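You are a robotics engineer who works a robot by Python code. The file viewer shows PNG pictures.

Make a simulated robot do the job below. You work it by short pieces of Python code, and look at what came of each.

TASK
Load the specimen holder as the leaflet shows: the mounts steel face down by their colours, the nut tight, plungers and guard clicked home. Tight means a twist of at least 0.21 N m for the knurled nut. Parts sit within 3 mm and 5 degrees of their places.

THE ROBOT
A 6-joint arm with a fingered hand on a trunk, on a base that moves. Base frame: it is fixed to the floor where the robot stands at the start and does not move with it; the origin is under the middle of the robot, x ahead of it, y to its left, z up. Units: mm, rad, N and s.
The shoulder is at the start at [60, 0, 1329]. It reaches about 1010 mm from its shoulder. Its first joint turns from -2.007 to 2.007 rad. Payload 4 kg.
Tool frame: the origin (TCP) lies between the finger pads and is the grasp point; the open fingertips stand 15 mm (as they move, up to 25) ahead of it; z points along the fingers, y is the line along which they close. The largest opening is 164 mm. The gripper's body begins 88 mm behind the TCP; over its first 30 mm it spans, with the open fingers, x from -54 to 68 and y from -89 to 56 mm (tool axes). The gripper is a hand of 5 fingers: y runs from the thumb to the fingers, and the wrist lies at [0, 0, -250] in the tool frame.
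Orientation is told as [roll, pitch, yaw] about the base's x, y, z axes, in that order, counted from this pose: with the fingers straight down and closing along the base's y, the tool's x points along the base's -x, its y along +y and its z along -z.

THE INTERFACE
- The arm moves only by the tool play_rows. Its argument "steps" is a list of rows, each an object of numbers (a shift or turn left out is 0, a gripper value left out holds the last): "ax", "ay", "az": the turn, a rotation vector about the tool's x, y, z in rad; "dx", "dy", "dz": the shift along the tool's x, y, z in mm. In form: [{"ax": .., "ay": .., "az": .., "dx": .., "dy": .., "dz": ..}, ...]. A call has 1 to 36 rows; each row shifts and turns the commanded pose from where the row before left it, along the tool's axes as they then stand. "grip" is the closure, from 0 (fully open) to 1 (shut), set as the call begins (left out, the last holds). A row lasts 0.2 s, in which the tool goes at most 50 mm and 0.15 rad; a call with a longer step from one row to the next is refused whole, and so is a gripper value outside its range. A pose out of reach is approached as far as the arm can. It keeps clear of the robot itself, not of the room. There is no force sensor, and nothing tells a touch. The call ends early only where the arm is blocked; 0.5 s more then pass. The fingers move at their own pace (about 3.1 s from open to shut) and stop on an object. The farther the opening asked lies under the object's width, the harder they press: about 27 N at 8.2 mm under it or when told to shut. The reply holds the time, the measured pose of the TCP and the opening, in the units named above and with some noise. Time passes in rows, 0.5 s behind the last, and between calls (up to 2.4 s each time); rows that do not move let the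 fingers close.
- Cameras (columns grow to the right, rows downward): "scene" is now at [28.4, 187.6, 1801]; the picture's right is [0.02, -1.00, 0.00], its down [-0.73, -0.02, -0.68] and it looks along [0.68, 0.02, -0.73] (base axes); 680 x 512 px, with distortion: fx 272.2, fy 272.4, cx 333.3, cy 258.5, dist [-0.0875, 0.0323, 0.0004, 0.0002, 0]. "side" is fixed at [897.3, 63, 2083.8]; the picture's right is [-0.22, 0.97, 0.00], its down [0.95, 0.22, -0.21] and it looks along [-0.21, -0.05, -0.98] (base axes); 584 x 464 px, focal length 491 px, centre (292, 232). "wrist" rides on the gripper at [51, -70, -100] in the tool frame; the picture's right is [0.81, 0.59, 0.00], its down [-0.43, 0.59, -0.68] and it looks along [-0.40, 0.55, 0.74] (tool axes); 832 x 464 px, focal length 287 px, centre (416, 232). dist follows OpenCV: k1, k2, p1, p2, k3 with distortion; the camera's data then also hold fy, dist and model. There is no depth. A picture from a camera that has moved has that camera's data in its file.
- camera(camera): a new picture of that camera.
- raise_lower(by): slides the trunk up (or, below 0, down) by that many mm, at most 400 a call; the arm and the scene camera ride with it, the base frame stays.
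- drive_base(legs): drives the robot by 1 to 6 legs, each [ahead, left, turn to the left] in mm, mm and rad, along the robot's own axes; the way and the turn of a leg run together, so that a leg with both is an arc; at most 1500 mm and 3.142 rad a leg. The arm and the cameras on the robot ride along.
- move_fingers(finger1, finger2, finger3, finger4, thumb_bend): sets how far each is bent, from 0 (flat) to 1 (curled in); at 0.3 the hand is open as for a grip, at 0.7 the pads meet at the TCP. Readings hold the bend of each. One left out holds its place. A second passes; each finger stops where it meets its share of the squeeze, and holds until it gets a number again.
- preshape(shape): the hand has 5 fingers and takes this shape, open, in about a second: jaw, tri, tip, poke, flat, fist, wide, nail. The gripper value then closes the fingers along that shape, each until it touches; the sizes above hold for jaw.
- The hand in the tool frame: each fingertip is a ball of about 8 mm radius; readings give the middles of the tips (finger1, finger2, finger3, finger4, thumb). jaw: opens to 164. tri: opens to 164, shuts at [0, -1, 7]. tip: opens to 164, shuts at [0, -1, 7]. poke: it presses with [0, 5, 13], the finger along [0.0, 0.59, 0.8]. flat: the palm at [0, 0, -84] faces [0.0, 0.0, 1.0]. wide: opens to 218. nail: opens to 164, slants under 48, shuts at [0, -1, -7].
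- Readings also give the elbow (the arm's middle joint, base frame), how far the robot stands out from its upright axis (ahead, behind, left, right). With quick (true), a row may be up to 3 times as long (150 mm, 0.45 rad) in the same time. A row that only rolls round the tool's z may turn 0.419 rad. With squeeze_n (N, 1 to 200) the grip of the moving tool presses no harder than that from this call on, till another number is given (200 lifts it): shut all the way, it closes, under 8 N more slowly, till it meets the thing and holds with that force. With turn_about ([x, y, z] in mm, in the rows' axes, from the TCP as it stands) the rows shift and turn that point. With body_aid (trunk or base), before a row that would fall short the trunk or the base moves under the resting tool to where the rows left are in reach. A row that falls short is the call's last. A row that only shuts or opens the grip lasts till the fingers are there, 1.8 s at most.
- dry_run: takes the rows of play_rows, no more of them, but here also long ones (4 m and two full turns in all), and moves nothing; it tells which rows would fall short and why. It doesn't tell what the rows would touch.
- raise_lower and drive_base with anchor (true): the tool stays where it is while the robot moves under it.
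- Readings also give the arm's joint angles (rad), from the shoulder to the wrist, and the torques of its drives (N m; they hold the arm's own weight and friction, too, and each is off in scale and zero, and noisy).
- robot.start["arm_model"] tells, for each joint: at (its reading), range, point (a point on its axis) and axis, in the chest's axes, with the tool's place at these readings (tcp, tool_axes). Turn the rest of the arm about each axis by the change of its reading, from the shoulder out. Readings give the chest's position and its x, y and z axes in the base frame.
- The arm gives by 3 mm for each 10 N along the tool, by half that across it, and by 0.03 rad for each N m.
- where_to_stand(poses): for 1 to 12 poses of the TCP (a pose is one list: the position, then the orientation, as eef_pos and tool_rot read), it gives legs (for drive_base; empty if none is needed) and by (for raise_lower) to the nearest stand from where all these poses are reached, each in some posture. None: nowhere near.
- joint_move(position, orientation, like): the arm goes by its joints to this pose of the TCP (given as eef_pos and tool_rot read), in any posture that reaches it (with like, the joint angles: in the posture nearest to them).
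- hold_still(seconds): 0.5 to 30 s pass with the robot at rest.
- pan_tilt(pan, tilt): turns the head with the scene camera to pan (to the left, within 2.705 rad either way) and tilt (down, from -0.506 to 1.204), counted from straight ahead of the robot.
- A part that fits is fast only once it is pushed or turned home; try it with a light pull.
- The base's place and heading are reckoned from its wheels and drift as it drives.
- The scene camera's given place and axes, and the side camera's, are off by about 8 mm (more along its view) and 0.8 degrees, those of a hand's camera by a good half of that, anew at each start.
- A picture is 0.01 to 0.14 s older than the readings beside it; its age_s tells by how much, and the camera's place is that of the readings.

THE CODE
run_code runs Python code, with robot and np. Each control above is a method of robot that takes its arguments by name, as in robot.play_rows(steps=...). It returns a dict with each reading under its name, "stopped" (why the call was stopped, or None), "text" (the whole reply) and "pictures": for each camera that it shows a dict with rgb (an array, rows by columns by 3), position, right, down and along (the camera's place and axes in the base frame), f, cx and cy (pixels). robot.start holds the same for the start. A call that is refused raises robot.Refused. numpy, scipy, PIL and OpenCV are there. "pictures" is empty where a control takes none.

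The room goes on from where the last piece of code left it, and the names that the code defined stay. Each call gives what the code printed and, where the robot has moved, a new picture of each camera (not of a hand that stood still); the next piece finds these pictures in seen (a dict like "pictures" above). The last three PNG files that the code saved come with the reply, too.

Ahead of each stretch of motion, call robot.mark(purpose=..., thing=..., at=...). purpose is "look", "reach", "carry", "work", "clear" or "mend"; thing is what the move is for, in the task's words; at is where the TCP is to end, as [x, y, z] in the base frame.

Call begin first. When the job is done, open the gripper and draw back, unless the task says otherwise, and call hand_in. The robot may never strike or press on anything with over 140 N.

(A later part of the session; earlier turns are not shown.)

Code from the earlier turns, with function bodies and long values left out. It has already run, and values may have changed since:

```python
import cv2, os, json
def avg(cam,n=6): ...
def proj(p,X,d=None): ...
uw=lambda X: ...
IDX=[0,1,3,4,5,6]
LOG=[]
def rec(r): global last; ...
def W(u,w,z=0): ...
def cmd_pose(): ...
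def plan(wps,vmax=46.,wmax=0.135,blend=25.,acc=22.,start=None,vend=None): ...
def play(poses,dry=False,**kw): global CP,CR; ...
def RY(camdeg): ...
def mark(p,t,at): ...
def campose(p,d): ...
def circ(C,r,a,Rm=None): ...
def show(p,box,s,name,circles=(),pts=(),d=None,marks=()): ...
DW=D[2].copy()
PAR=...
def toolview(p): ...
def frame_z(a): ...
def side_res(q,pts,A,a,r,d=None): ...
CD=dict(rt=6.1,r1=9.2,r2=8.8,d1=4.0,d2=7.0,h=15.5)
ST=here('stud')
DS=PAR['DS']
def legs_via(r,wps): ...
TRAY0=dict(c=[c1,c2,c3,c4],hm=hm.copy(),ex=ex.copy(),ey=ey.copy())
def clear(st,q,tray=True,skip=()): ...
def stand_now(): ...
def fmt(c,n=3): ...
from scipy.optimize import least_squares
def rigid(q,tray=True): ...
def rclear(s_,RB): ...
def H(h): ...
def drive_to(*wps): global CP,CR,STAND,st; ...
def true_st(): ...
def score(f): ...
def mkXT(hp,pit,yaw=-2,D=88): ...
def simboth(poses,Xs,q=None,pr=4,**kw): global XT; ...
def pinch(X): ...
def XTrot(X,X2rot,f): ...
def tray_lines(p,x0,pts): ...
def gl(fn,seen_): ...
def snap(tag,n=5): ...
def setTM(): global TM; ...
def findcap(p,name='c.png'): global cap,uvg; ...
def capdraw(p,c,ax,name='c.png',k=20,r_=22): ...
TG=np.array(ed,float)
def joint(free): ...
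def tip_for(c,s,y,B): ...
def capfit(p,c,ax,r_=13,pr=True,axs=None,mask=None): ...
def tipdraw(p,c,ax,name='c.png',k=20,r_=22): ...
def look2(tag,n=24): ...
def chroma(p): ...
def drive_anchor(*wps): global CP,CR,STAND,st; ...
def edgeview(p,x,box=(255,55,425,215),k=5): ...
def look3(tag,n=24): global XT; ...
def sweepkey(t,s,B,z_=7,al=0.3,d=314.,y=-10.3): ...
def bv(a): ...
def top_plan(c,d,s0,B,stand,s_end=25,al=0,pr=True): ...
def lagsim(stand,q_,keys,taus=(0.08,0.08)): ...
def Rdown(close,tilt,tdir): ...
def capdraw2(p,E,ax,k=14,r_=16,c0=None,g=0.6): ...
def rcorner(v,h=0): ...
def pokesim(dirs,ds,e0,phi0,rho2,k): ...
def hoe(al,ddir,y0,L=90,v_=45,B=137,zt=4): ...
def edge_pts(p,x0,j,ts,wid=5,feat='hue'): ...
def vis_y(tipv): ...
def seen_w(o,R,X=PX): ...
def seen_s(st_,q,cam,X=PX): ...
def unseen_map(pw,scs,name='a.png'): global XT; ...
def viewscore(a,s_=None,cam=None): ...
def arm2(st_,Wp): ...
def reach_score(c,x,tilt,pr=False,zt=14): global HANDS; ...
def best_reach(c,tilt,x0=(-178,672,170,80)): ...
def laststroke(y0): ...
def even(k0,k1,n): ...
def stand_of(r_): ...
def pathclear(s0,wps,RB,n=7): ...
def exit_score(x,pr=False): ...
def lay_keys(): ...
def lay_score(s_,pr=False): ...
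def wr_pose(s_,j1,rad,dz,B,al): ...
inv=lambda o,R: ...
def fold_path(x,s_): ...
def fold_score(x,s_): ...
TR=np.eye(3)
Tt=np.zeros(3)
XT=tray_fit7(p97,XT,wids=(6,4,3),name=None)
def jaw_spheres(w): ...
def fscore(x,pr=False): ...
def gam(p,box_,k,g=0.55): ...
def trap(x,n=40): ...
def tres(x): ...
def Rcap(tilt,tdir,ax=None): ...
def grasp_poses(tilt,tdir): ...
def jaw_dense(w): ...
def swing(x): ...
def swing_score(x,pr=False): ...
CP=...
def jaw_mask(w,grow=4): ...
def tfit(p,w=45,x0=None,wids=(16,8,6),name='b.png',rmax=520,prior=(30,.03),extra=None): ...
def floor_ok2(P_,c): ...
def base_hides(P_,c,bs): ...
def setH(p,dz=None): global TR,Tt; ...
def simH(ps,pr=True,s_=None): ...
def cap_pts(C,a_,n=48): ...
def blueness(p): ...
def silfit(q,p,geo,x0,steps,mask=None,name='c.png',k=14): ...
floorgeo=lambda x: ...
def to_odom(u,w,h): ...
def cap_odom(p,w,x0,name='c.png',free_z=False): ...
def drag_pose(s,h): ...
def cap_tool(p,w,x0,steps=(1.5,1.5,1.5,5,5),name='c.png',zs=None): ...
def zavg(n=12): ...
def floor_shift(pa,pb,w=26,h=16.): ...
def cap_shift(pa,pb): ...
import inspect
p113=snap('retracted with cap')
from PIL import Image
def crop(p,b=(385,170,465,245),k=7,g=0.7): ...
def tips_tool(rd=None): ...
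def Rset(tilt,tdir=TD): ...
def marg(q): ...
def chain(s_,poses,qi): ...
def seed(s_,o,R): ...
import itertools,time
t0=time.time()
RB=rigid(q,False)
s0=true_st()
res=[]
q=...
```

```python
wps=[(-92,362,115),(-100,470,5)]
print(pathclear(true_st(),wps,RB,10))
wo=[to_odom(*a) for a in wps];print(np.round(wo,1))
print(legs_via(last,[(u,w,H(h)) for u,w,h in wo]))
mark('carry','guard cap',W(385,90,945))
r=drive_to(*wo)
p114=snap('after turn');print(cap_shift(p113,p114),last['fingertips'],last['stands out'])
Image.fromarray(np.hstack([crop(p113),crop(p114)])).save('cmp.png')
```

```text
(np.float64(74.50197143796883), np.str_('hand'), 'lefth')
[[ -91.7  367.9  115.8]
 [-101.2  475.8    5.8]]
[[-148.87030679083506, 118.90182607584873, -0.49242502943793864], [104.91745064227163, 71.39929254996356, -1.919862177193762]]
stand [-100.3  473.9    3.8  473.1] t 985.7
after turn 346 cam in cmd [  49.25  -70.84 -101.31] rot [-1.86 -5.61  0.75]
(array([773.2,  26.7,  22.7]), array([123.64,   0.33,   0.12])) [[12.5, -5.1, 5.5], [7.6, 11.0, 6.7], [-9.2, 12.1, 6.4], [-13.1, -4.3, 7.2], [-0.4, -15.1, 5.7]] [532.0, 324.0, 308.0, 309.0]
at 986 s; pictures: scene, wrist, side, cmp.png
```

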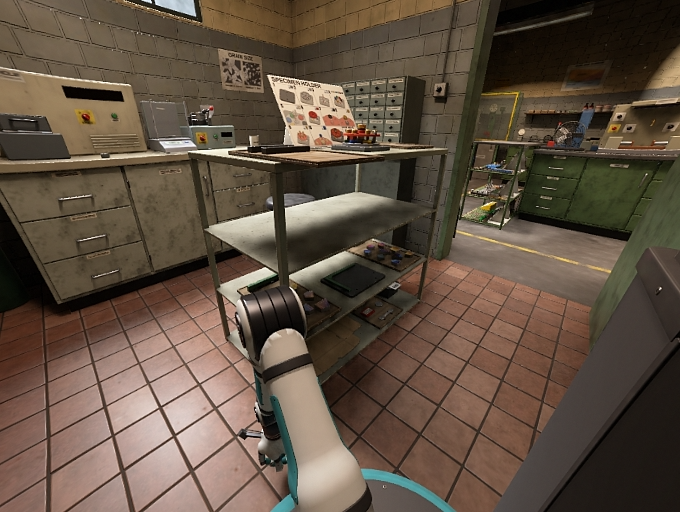

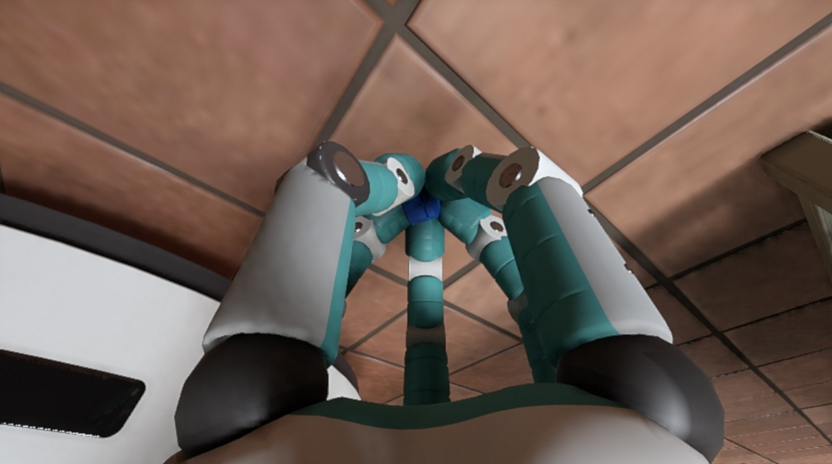

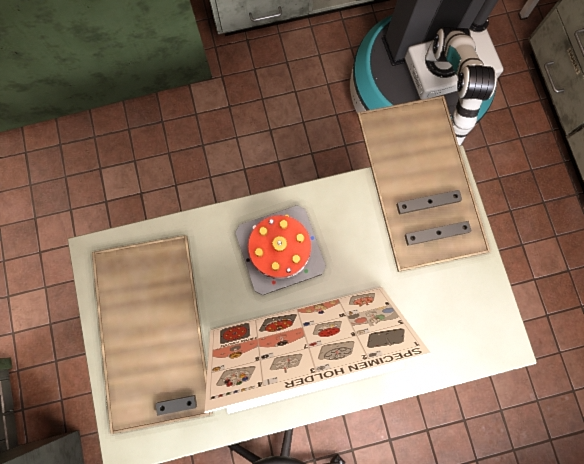

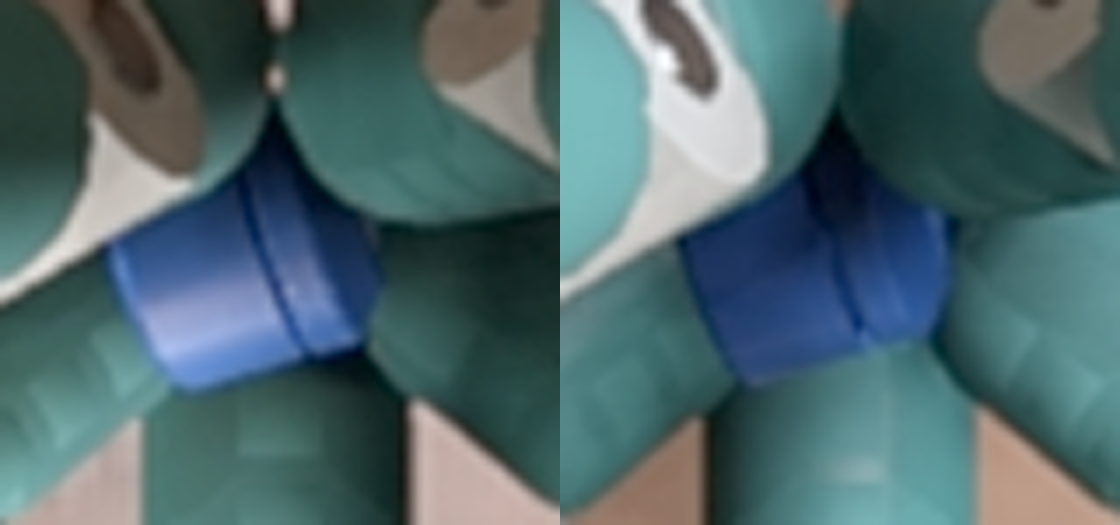

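```python
for l in LOG[-9:]: print(l['time_s'],l['fingertips'],l['bend'],l['grip_width'])
pc=avg('scene',6)
Image.fromarray(cv2.resize(pc['rgb'][60:260,170:470],None,fx=4,fy=4,interpolation=cv2.INTER_CUBIC)).save('a.png')
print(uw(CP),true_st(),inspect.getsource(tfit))
```

```text
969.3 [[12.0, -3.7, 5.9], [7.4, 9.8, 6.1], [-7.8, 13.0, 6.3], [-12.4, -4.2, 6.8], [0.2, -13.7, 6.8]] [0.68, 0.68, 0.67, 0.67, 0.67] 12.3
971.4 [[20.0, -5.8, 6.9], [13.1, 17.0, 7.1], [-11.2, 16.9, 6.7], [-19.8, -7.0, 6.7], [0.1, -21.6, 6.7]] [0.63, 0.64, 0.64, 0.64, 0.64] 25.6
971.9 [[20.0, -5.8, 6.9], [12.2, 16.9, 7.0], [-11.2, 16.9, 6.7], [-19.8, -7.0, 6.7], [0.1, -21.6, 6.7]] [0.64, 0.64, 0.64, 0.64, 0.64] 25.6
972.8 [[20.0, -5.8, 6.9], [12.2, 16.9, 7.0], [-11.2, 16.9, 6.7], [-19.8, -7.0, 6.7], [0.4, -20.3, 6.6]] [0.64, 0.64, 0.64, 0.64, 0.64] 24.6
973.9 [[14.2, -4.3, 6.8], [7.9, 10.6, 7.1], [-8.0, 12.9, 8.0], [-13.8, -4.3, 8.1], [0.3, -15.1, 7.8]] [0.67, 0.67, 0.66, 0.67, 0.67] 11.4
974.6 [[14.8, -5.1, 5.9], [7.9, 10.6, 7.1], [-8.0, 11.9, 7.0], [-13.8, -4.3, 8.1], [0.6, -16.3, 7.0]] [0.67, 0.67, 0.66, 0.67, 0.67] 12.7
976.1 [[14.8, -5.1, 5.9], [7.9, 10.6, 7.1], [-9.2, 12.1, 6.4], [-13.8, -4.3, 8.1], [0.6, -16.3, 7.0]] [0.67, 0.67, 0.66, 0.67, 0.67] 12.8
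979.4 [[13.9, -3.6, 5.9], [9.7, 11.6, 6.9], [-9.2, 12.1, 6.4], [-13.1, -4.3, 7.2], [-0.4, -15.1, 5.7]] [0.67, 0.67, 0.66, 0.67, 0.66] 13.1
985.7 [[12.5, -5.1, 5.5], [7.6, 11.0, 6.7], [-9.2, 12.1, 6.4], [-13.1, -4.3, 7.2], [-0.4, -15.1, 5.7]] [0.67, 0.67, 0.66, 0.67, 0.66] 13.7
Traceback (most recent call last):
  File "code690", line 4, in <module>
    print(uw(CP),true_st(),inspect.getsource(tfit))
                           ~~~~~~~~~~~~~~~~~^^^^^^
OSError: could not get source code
at 986 s; pictures: a.png
```

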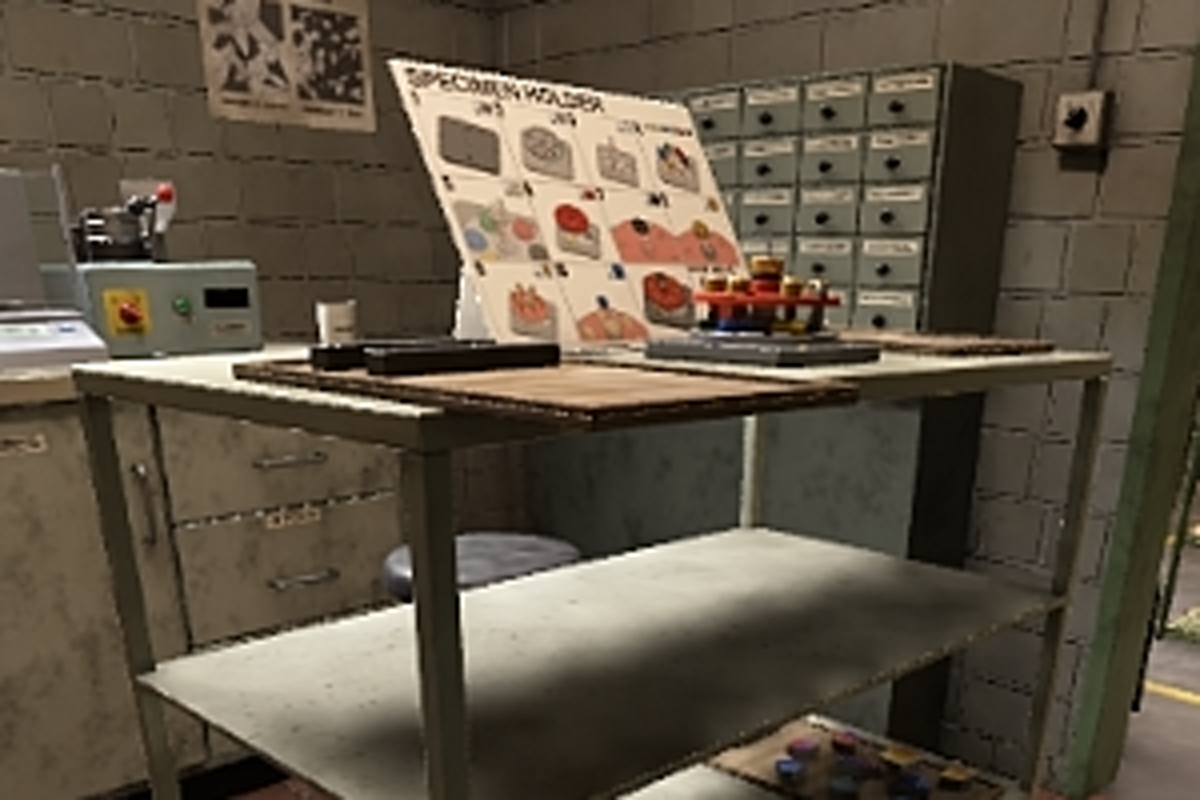

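```python
q=np.array(last['joint angles']);s0=true_st();print(np.round(s0,1),uw(CP))
for zc in (473,600,700,800,900,1000,1080):
    c=[c for c in clear((*s0[:3],zc),q,False) if c[2]!='floor'];print(zc,fmt(c))
mark('carry','guard cap',W(385,90,945))
r=rec(robot.raise_lower(by=400));r=rec(robot.raise_lower(by=205))
CP,CR=cmd_pose();st=stand_now();print(np.round(st,1),uw(CP),r['time_s'])
p115=snap('trunk raised');print(last['fingertips'])
Image.fromarray(np.hstack([crop(p114),crop(p115)])).save('cmp.png')
```

```text
[-99.1 468.1   3.  473.1] [344.23 364.94  59.5 ]
473 base-rear 140 hand-table 149 base-rearh 153
600 base-rear 140 hand-table 149 base-rearh 153
700 base-rear 140 hand-table 149 elbow-tray 150
800 fore0-tray 130 fore-tray 134 base-rear 140
900 fore-tray 128 base-rear 140 hand-table 149
1000 wrist-tray 120 fore-tray 124 base-rear 140
1080 wrist-tray 106 hand-tray 115 fore-tray 122
[-100.5  474.2    3.8 1077.2] [343.88 364.97 664.92] 994.2
trunk raised 347 cam in cmd [  51.78  -70.17 -101.19] rot [-1.01 -4.02 -1.16]
[[13.7, -4.7, 6.0], [8.1, 11.1, 6.0], [-7.9, 12.2, 6.4], [-12.9, -4.1, 6.2], [0.0, -16.0, 7.0]]
at 994 s; pictures: scene, wrist, side, cmp.png
```

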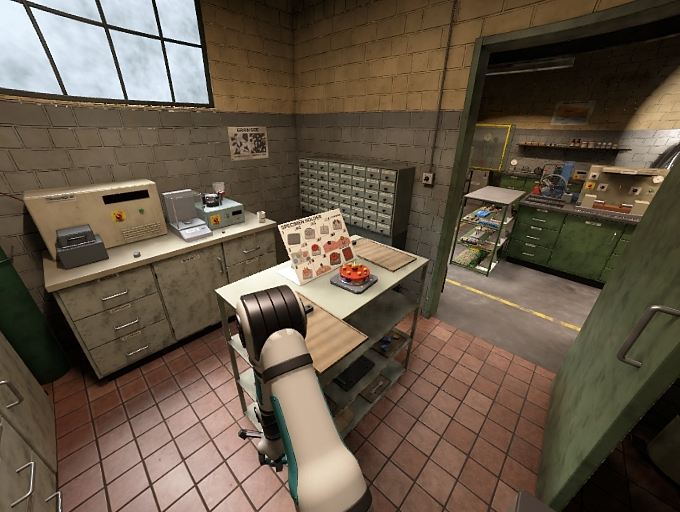

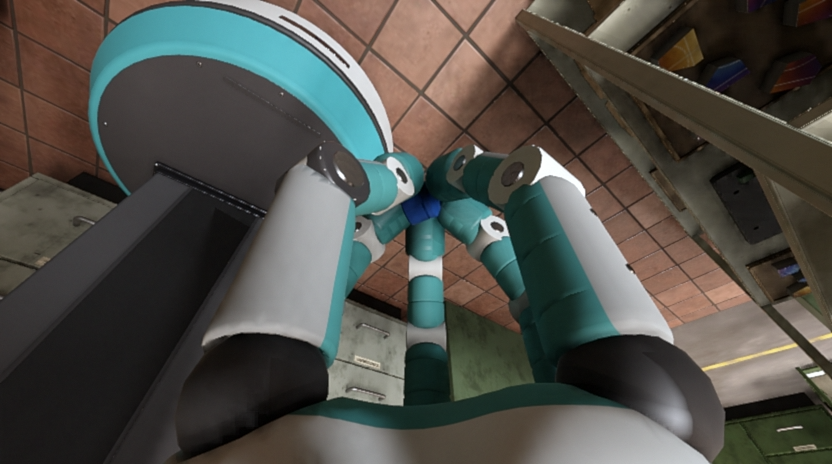

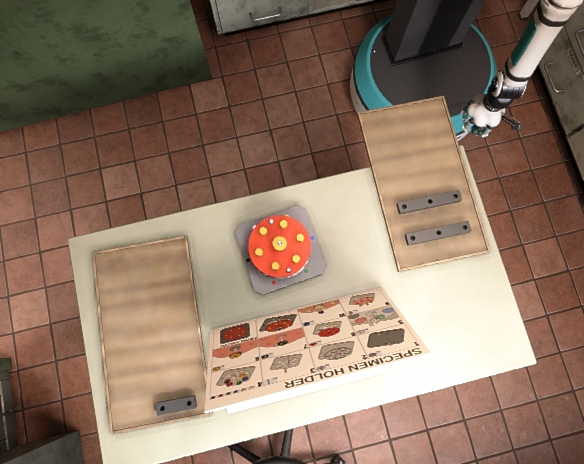

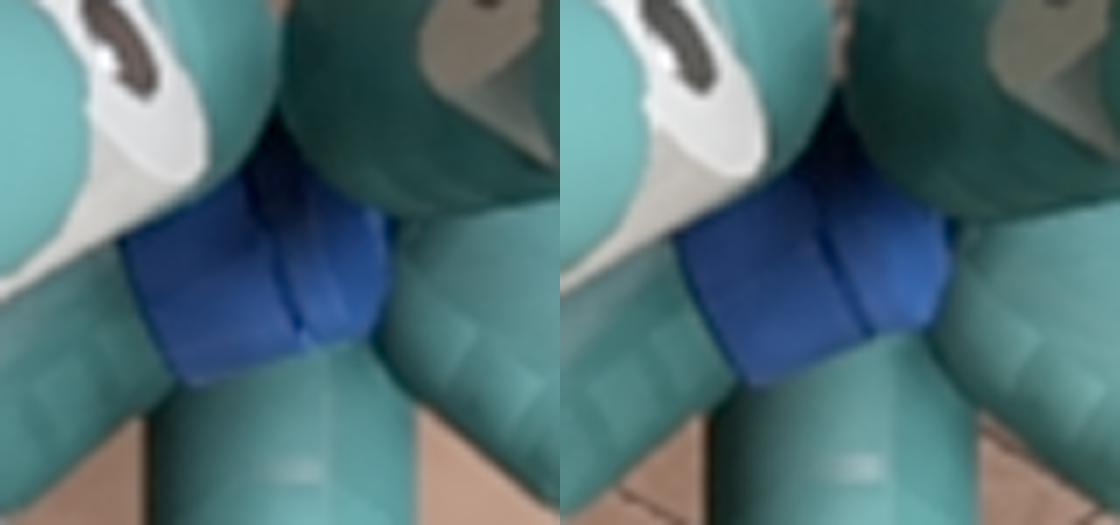

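```python
pc=avg('scene',6);sd=avg('side',6)
TC=np.array([W(325,-35,918.7),W(339,190,918.7),W(755,171,918.7),W(746,-53,918.7)])
show(pc,(200,230,440,400),5,'a.png',d=PAR['DC'],marks=list(TC)+[ST,W(477,195,905.7),CP])
show(sd,(340,60,540,290),5,'b.png',d=DS,marks=list(TC)+[CP+CR@[0,0,7.],CP+CR@[51,-70,-100.]])
R1=Rset(0)
ps=plan([(W(350,340,975),Rset(0,-3.5+20),90),(W(400,95,972),R1,25),(W(400,85,952),R1)],vmax=42,acc=16,vend=10)
TR0,Tt0=TR.copy(),Tt.copy();TR=np.eye(3);Tt=np.zeros(3)
print(simH(ps,True))
```

```text
[344. 364. 675.] [ 20.  43. 123.  -1.  14.  86.] wrist-tray 118 hand-tray 126 fore-tray 134
[345. 362. 701.] [ 20.  39. 125.  -1.  17.  82.] wrist-tray 119 hand-tray 123 fore-tray 135
[345. 359. 741.] [ 21.  33. 126.  -0.  21.  75.] hand-tray 121 wrist-tray 127 fore-tray 143
[346. 356. 780.] [ 21.  27. 127.  -0.  26.  68.] hand-tray 111 wrist-tray 144 hand-table 147
[347. 352. 820.] [ 22.  21. 127.  -0.  32.  61.] hand-tray 103 hand-table 144 wrist-tray 166
[348. 349. 860.] [ 22.  16. 127.  -0.  38.  54.] hand-tray 97 hand-table 143 wrist-tray 193
[349. 345. 899.] [ 23.  11. 125.  -0.  43.  47.] hand-tray 93 hand-table 144 wrist-tray 222
[351. 333. 936.] [ 24.   8. 123.  -0.  49.  39.] hand-tray 94 hand-table 147 wrist-tray 248
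[357. 304. 963.] [ 27.   8. 119.  -0.  54.  34.] hand-tray 83 hand-table 136 wrist-tray 261
[365. 267. 973.] [ 31.  10. 114.  -0.  56.  33.] hand-tray 63 hand-table 115 wrist-tray 260
[373. 228. 974.] [ 35.  14. 109.  -0.  57.  33.] hand-tray 42 hand-table 97 wrist-tray 253
[381. 189. 973.] [ 38.  18. 103.  -0.  59.  33.] hand-tray 38 hand-table 90 wrist-tray 251
[389. 150. 973.] [41. 22. 97. -0. 60. 34.] hand-tray 37 hand-table 85 wrist-tray 250
[395. 118. 972.] [43. 26. 92. -0. 62. 34.] hand-tray 37 hand-table 81 wrist-tray 250
[399.  95. 967.] [45. 29. 88. -0. 63. 35.] hand-tray 32 hand-table 74 wrist-tray 245
[400.  87. 956.] [45. 31. 87. -0. 62. 34.] hand-tray 21 hand-table 65 wrist-tray 234
[400.  85. 952.] [45. 31. 87. -0. 62. 34.] hand-tray 16 hand-table 62 wrist-tray 230
worst (16.9999744225521, 'hand', 'tray') every row is in reach

(16.9999744225521, True)
at 994 s; pictures: scene, wrist, side, a.png, b.png
```

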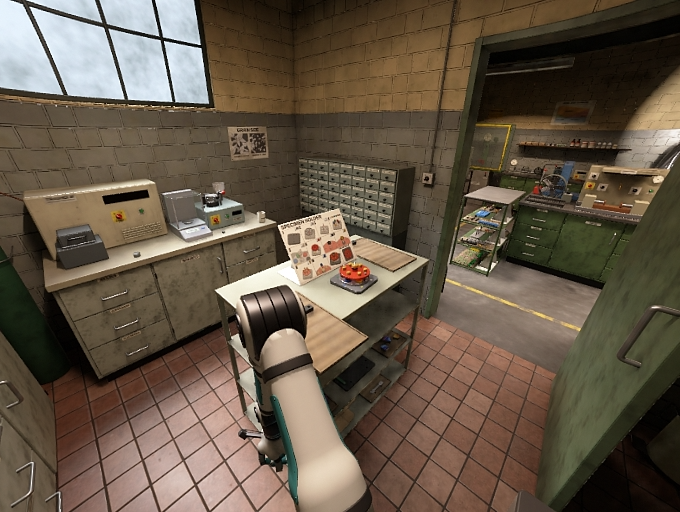

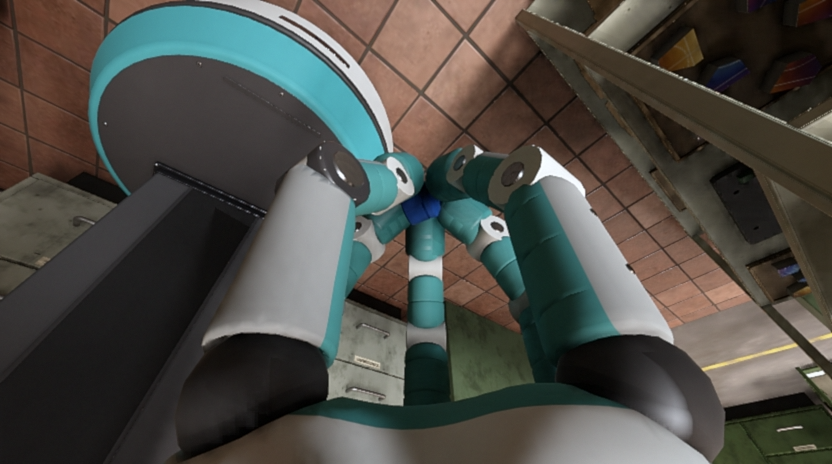

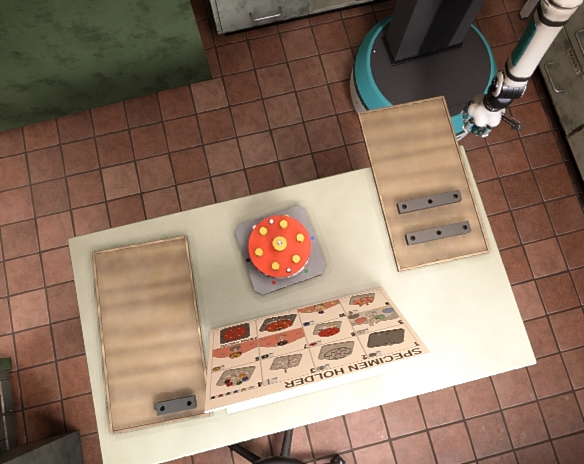

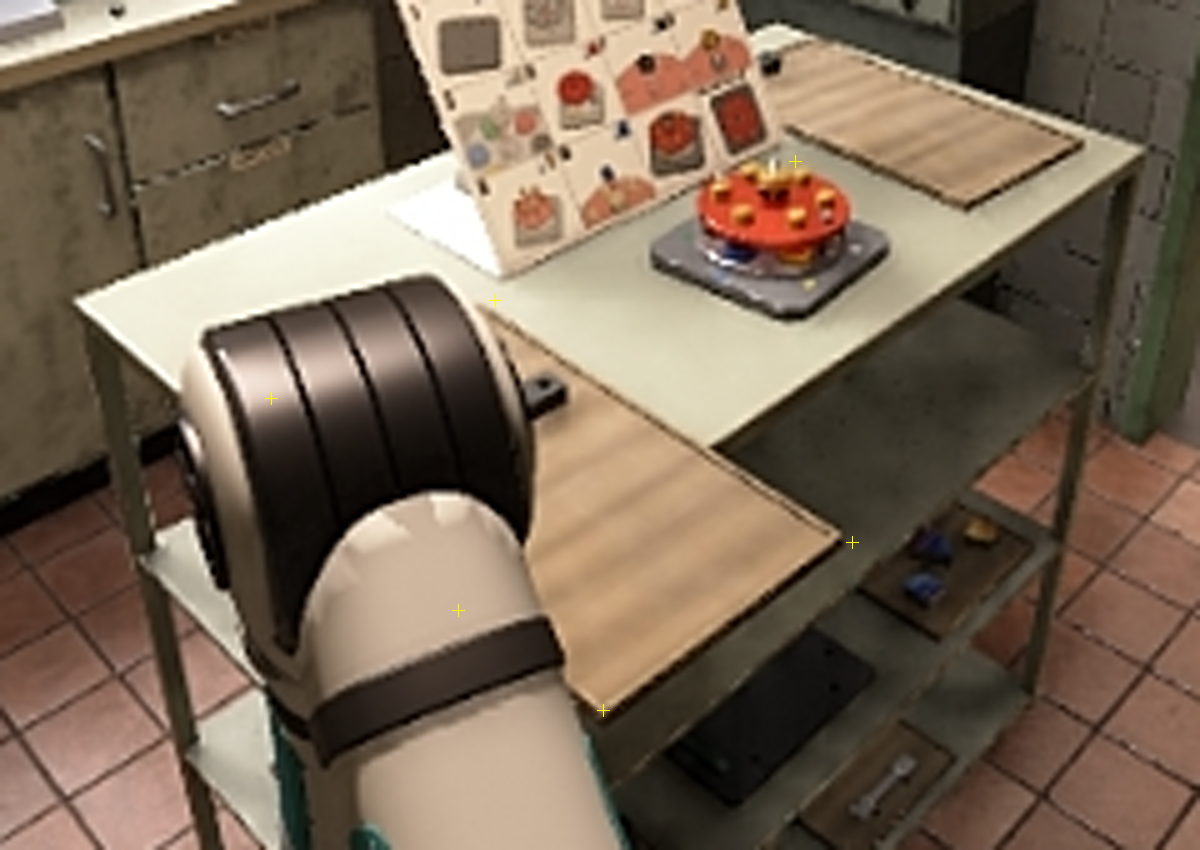

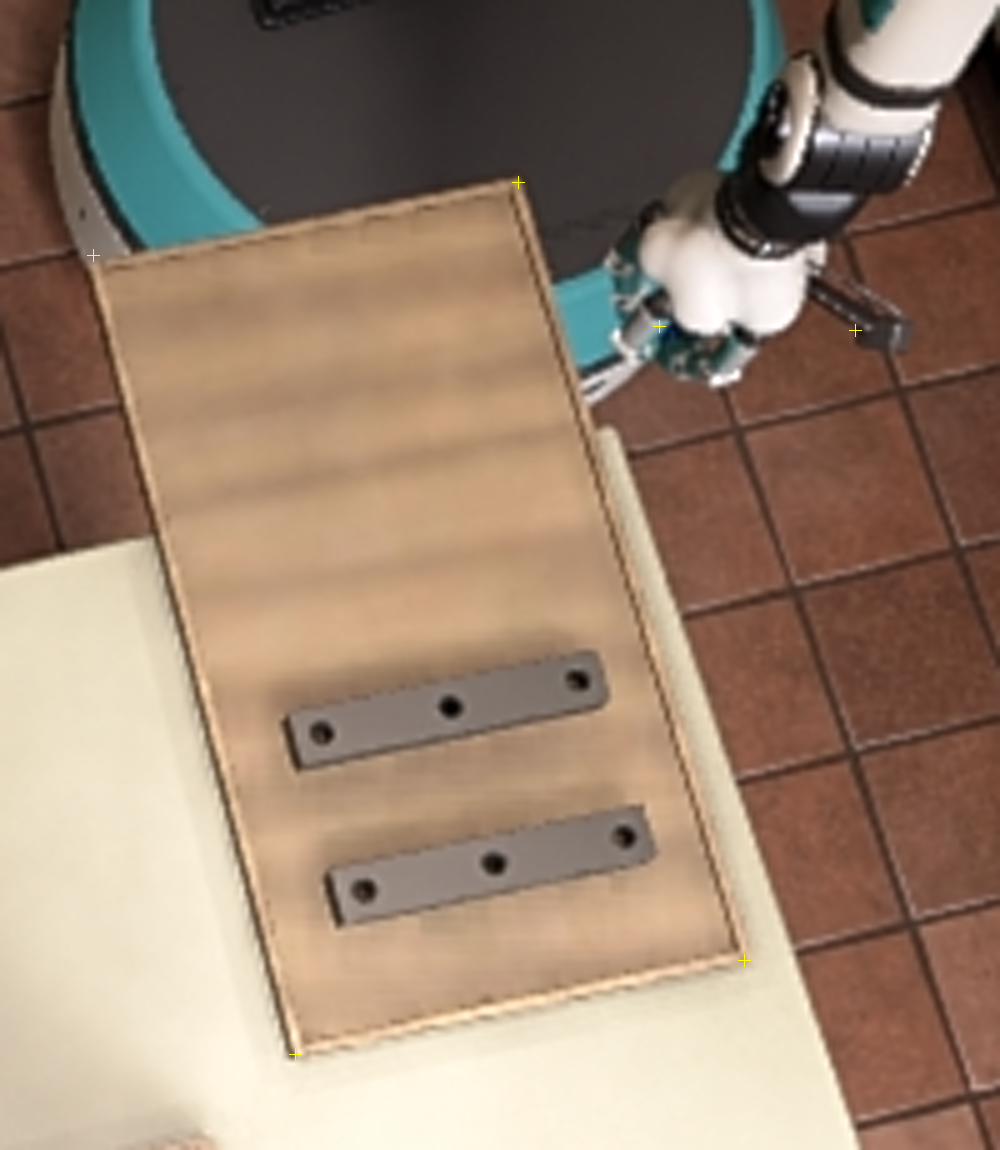

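```python
ps=plan([(W(350,340,975),Rset(0,-3.5+20),90),(W(392,100,970),R1,25),(W(392,85,946),R1)],vmax=42,acc=16,vend=9)
w_,ok=simH(ps,False);assert ok and w_>8
mark('carry','guard cap',ps[-1][0])
r=play(ps)
p116=snap('over tray');print(last['fingertips'],last['joint torques'],np.degrees(last['joint angles']).round())
Image.fromarray(np.hstack([crop(p115),crop(p116)])).save('cmp.png')
show(p116,(0,0,832,464),1.6,'a.png',marks=[TC[i]+(TC[(i+1)%4]-TC[i])*f for i in range(4) for f in np.linspace(0,1,10)])
```

```text
worst (10.999974422553123, 'hand', 'tray') every row is in reach

t 998.4 cmd [311.29 252.96 946.  ] err [0.81 1.54 0.6 ] rot err mrad [-1.32  1.5  -1.34] w 12.2
over tray 348 cam in cmd [  52.38  -70.52 -101.1 ] rot [-0.08 -3.04  0.15]
[[12.6, -5.0, 6.5], [8.3, 11.3, 6.9], [-7.9, 12.2, 6.4], [-13.6, -4.5, 6.8], [0.0, -16.0, 7.0]] [1.21, -21.6, 0.77, -10.16, 0.07, 0.09, 0.04] [46. 30.  0. 89.  0. 60. 34.]
at 998 s; pictures: scene, wrist, side, cmp.png, a.png
```

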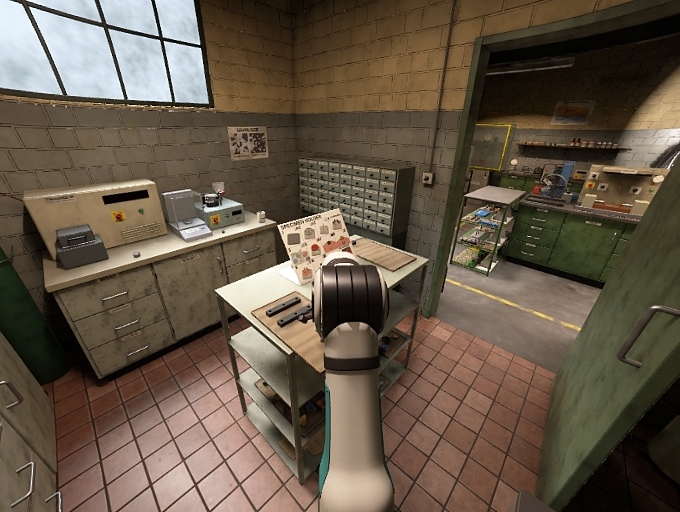

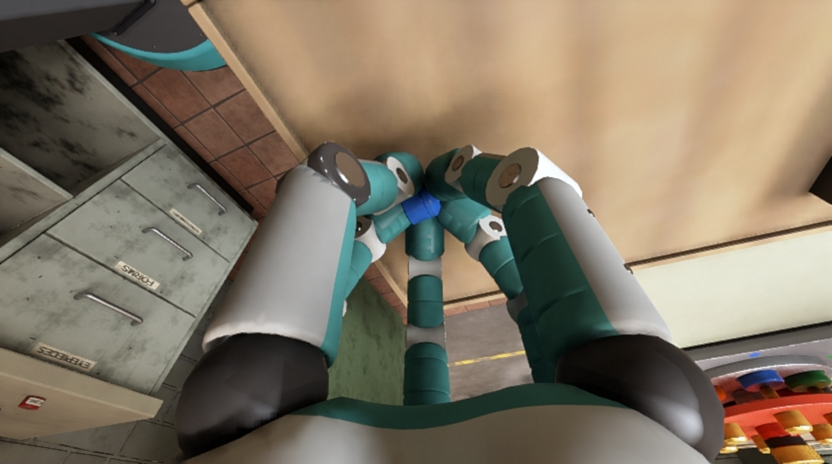

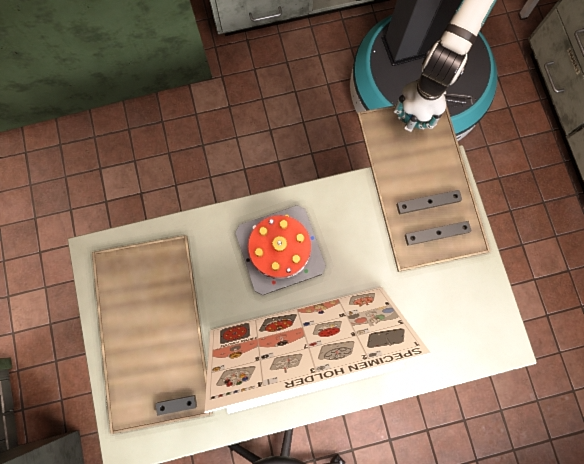

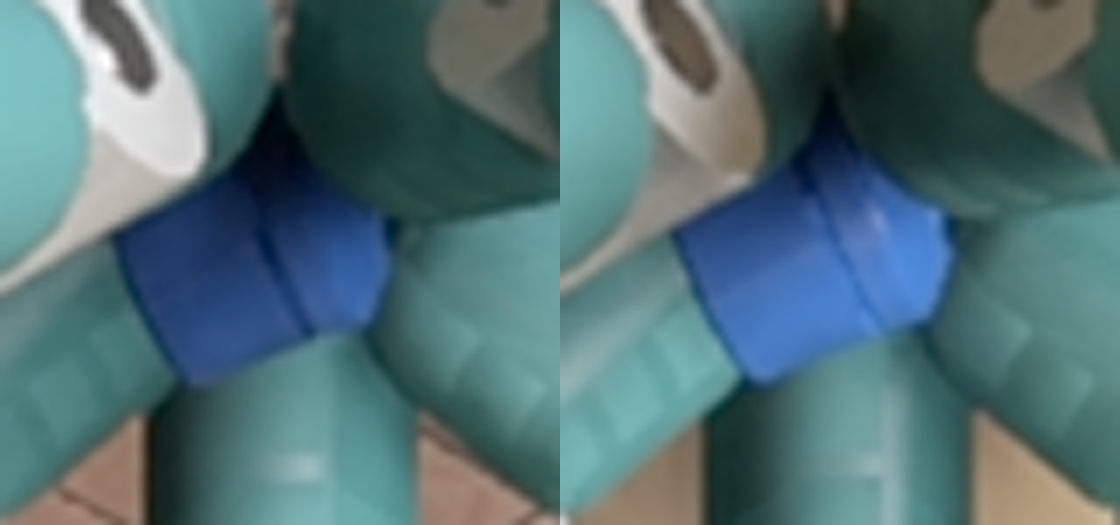

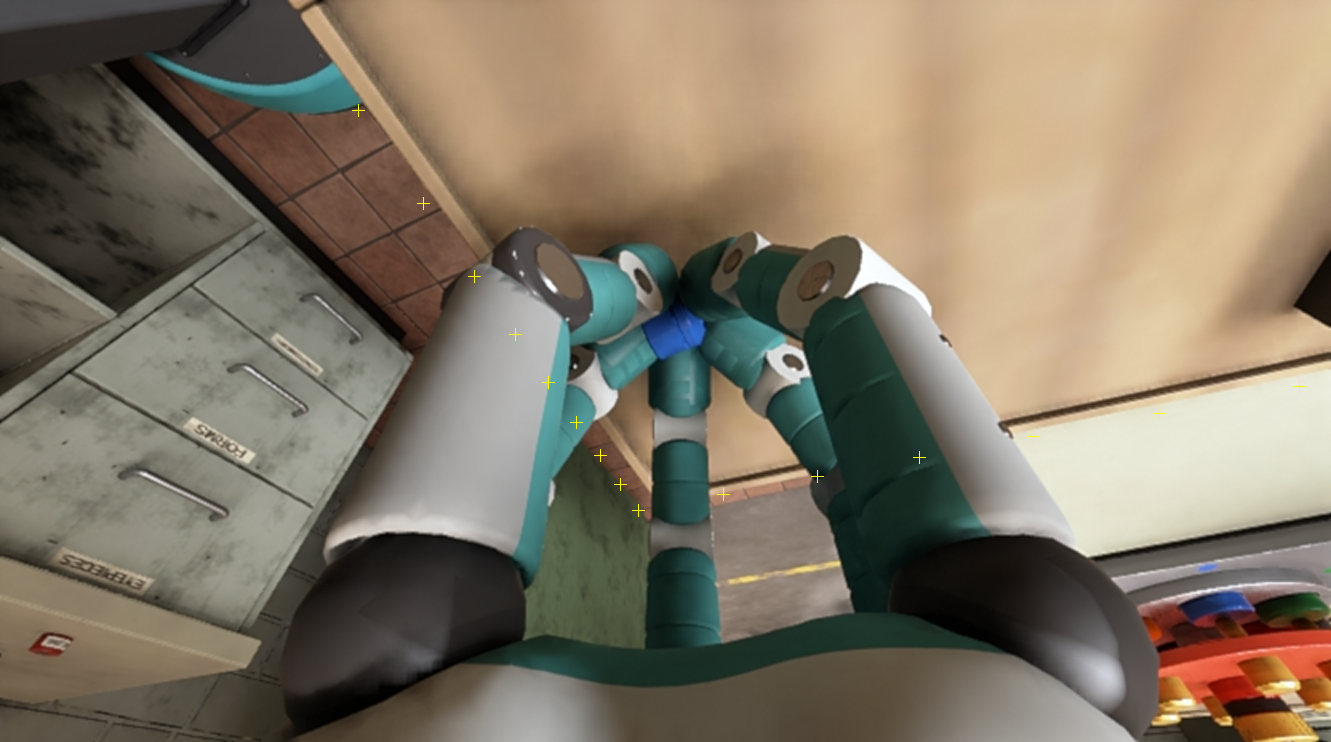

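```python
p116b=avg('wrist',14);p116['rgb']=p116b['rgb']
print(CD,XT,np.ptp(TG,axis=0),TRAY0)
Image.fromarray(crop(p116,(392,182,452,236),18,0.9)).save('a.png')
```

```text
{'rt': 6.2, 'r1': 8.95, 'r2': 8.95, 'd1': 2.55, 'd2': 6.0, 'h': 14.9} [-52.95  -2.6   -9.4   -0.02  -0.41   0.  ] [218.   13.  406.5] {'c': [array([512.34, 200.78, 916.5 ]), array([419.18, 409.94, 916.5 ]), array([893.44, 369.65, 916.5 ]), array([801.48, 577.93, 916.5 ])], 'hm': array([712.54, 414.4 , 929.5 ]), 'ex': array([0.91, 0.4 , 0.  ]), 'ey': array([-0.4 ,  0.91,  0.  ])}
at 998 s; pictures: a.png
```

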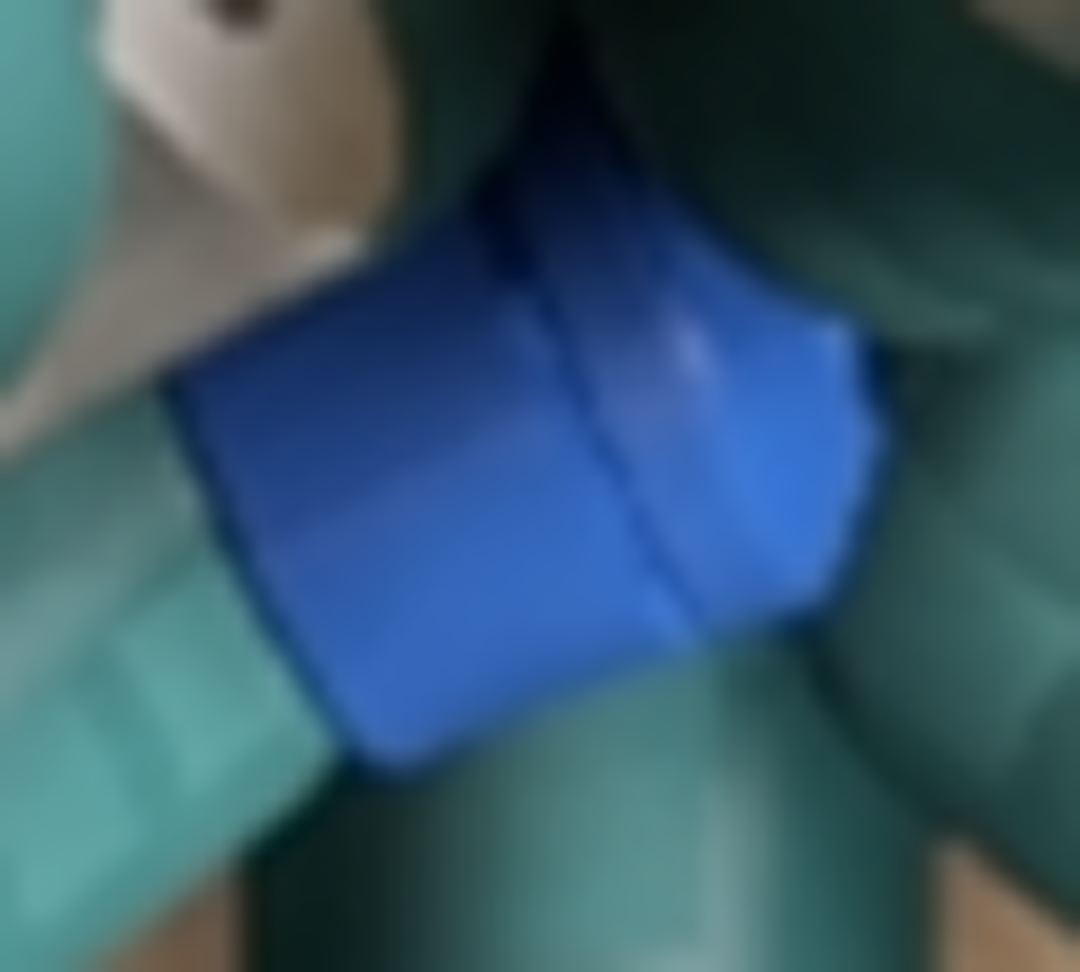

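```python
def cap_hand(p,org,k,base,groove,side,top=(),x0=(-1,-1,7,15,0),zs=3.,name='a.png',sh=(60,54)):
    q=toolview(p);P_=lambda L:np.array(org)+(np.array(L,float).reshape(-1,2)+0.5)/k
    def geo(x):
        a,b=np.radians(x[3:5]);ax=np.array([np.cos(a)*np.cos(b),np.sin(a)*np.cos(b),np.sin(b)]);return x[:3],ax
    aa=np.linspace(0,2*np.pi,720)
    def cd(pts,C,r,ax):
        if len(pts)==0: return np.zeros(0)
        X=circ(C,r,aa,frame_z(ax));c,_=campose(q,DW);vis=((X-C)@(c-C))>-0.35*r*np.linalg.norm(c-C);uv=proj(q,X[vis],DW)
        d=uv[None]-pts[:,None];i=np.argmin((d**2).sum(2),1);i=np.clip(i,1,len(uv)-2);t=uv[i+1]-uv[i-1];t/=np.linalg.norm(t,axis=1)[:,None];e=d[np.arange(len(pts)),i]
        return e[:,0]*t[:,1]-e[:,1]*t[:,0]
    def res(x):
        C,ax=geo(x)
        return np.r_[cd(P_(base),C-7.45*ax,8.95,ax),cd(P_(groove),C+1.45*ax,8.95,ax),side_res(q,P_(side),C,ax,8.95),cd(P_(top),C+7.45*ax,6.2,ax),0.3*(x[2]-x0[2])/zs]
    s=least_squares(res,np.array(x0,float),diff_step=1e-3,loss='soft_l1',f_scale=0.4);x=s.x;C,ax=geo(x);Rm=frame_z(ax)
    show(q,(org[0],org[1],org[0]+sh[0],org[1]+sh[1]),k,name,[(C-7.45*ax,8.95,Rm),(C+1.45*ax,8.95,Rm),(C+4.9*ax,8.95,Rm),(C+7.45*ax,6.2,Rm)],pts=[P_(L) for L in (base,groove,side,top) if len(L)])
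    print(x.round(1),'rms %.2f'%np.sqrt(np.mean(s.fun**2)));return x,C,ax
A_=dict(base=[(175,385),(205,470),(245,570),(295,665),(350,745)],groove=[(480,210),(520,280),(570,375),(620,470),(665,560),(705,625)],side=[(440,760),(560,705),(680,655),(800,615)],top=[(882,430),(862,350)])
for zs in (0.01,30,3): XC,CC,AXC=cap_hand(p116,(392,182),18,zs=zs,**A_)
Image.fromarray(np.hstack([cv2.resize(p116['rgb'][0:170,170:330],None,fx=5,fy=5,interpolation=cv2.INTER_CUBIC),cv2.resize(p116['rgb'][170:340,620:832],None,fx=5,fy=5,interpolation=cv2.INTER_CUBIC)])).save('b.png')
Image.fromarray(cv2.resize(p116['rgb'][240:340,350:530],None,fx=8,fy=8,interpolation=cv2.INTER_CUBIC)).save('c.png')
```

```text
[-1.1 -2.7  7.  12.9  9.4] rms 0.56
[ 0.9 -5.4  3.2 12.6  8. ] rms 0.37
[ 0.8 -5.2  3.4 12.6  8.1] rms 0.38
at 998 s; pictures: a.png, b.png, c.png
```

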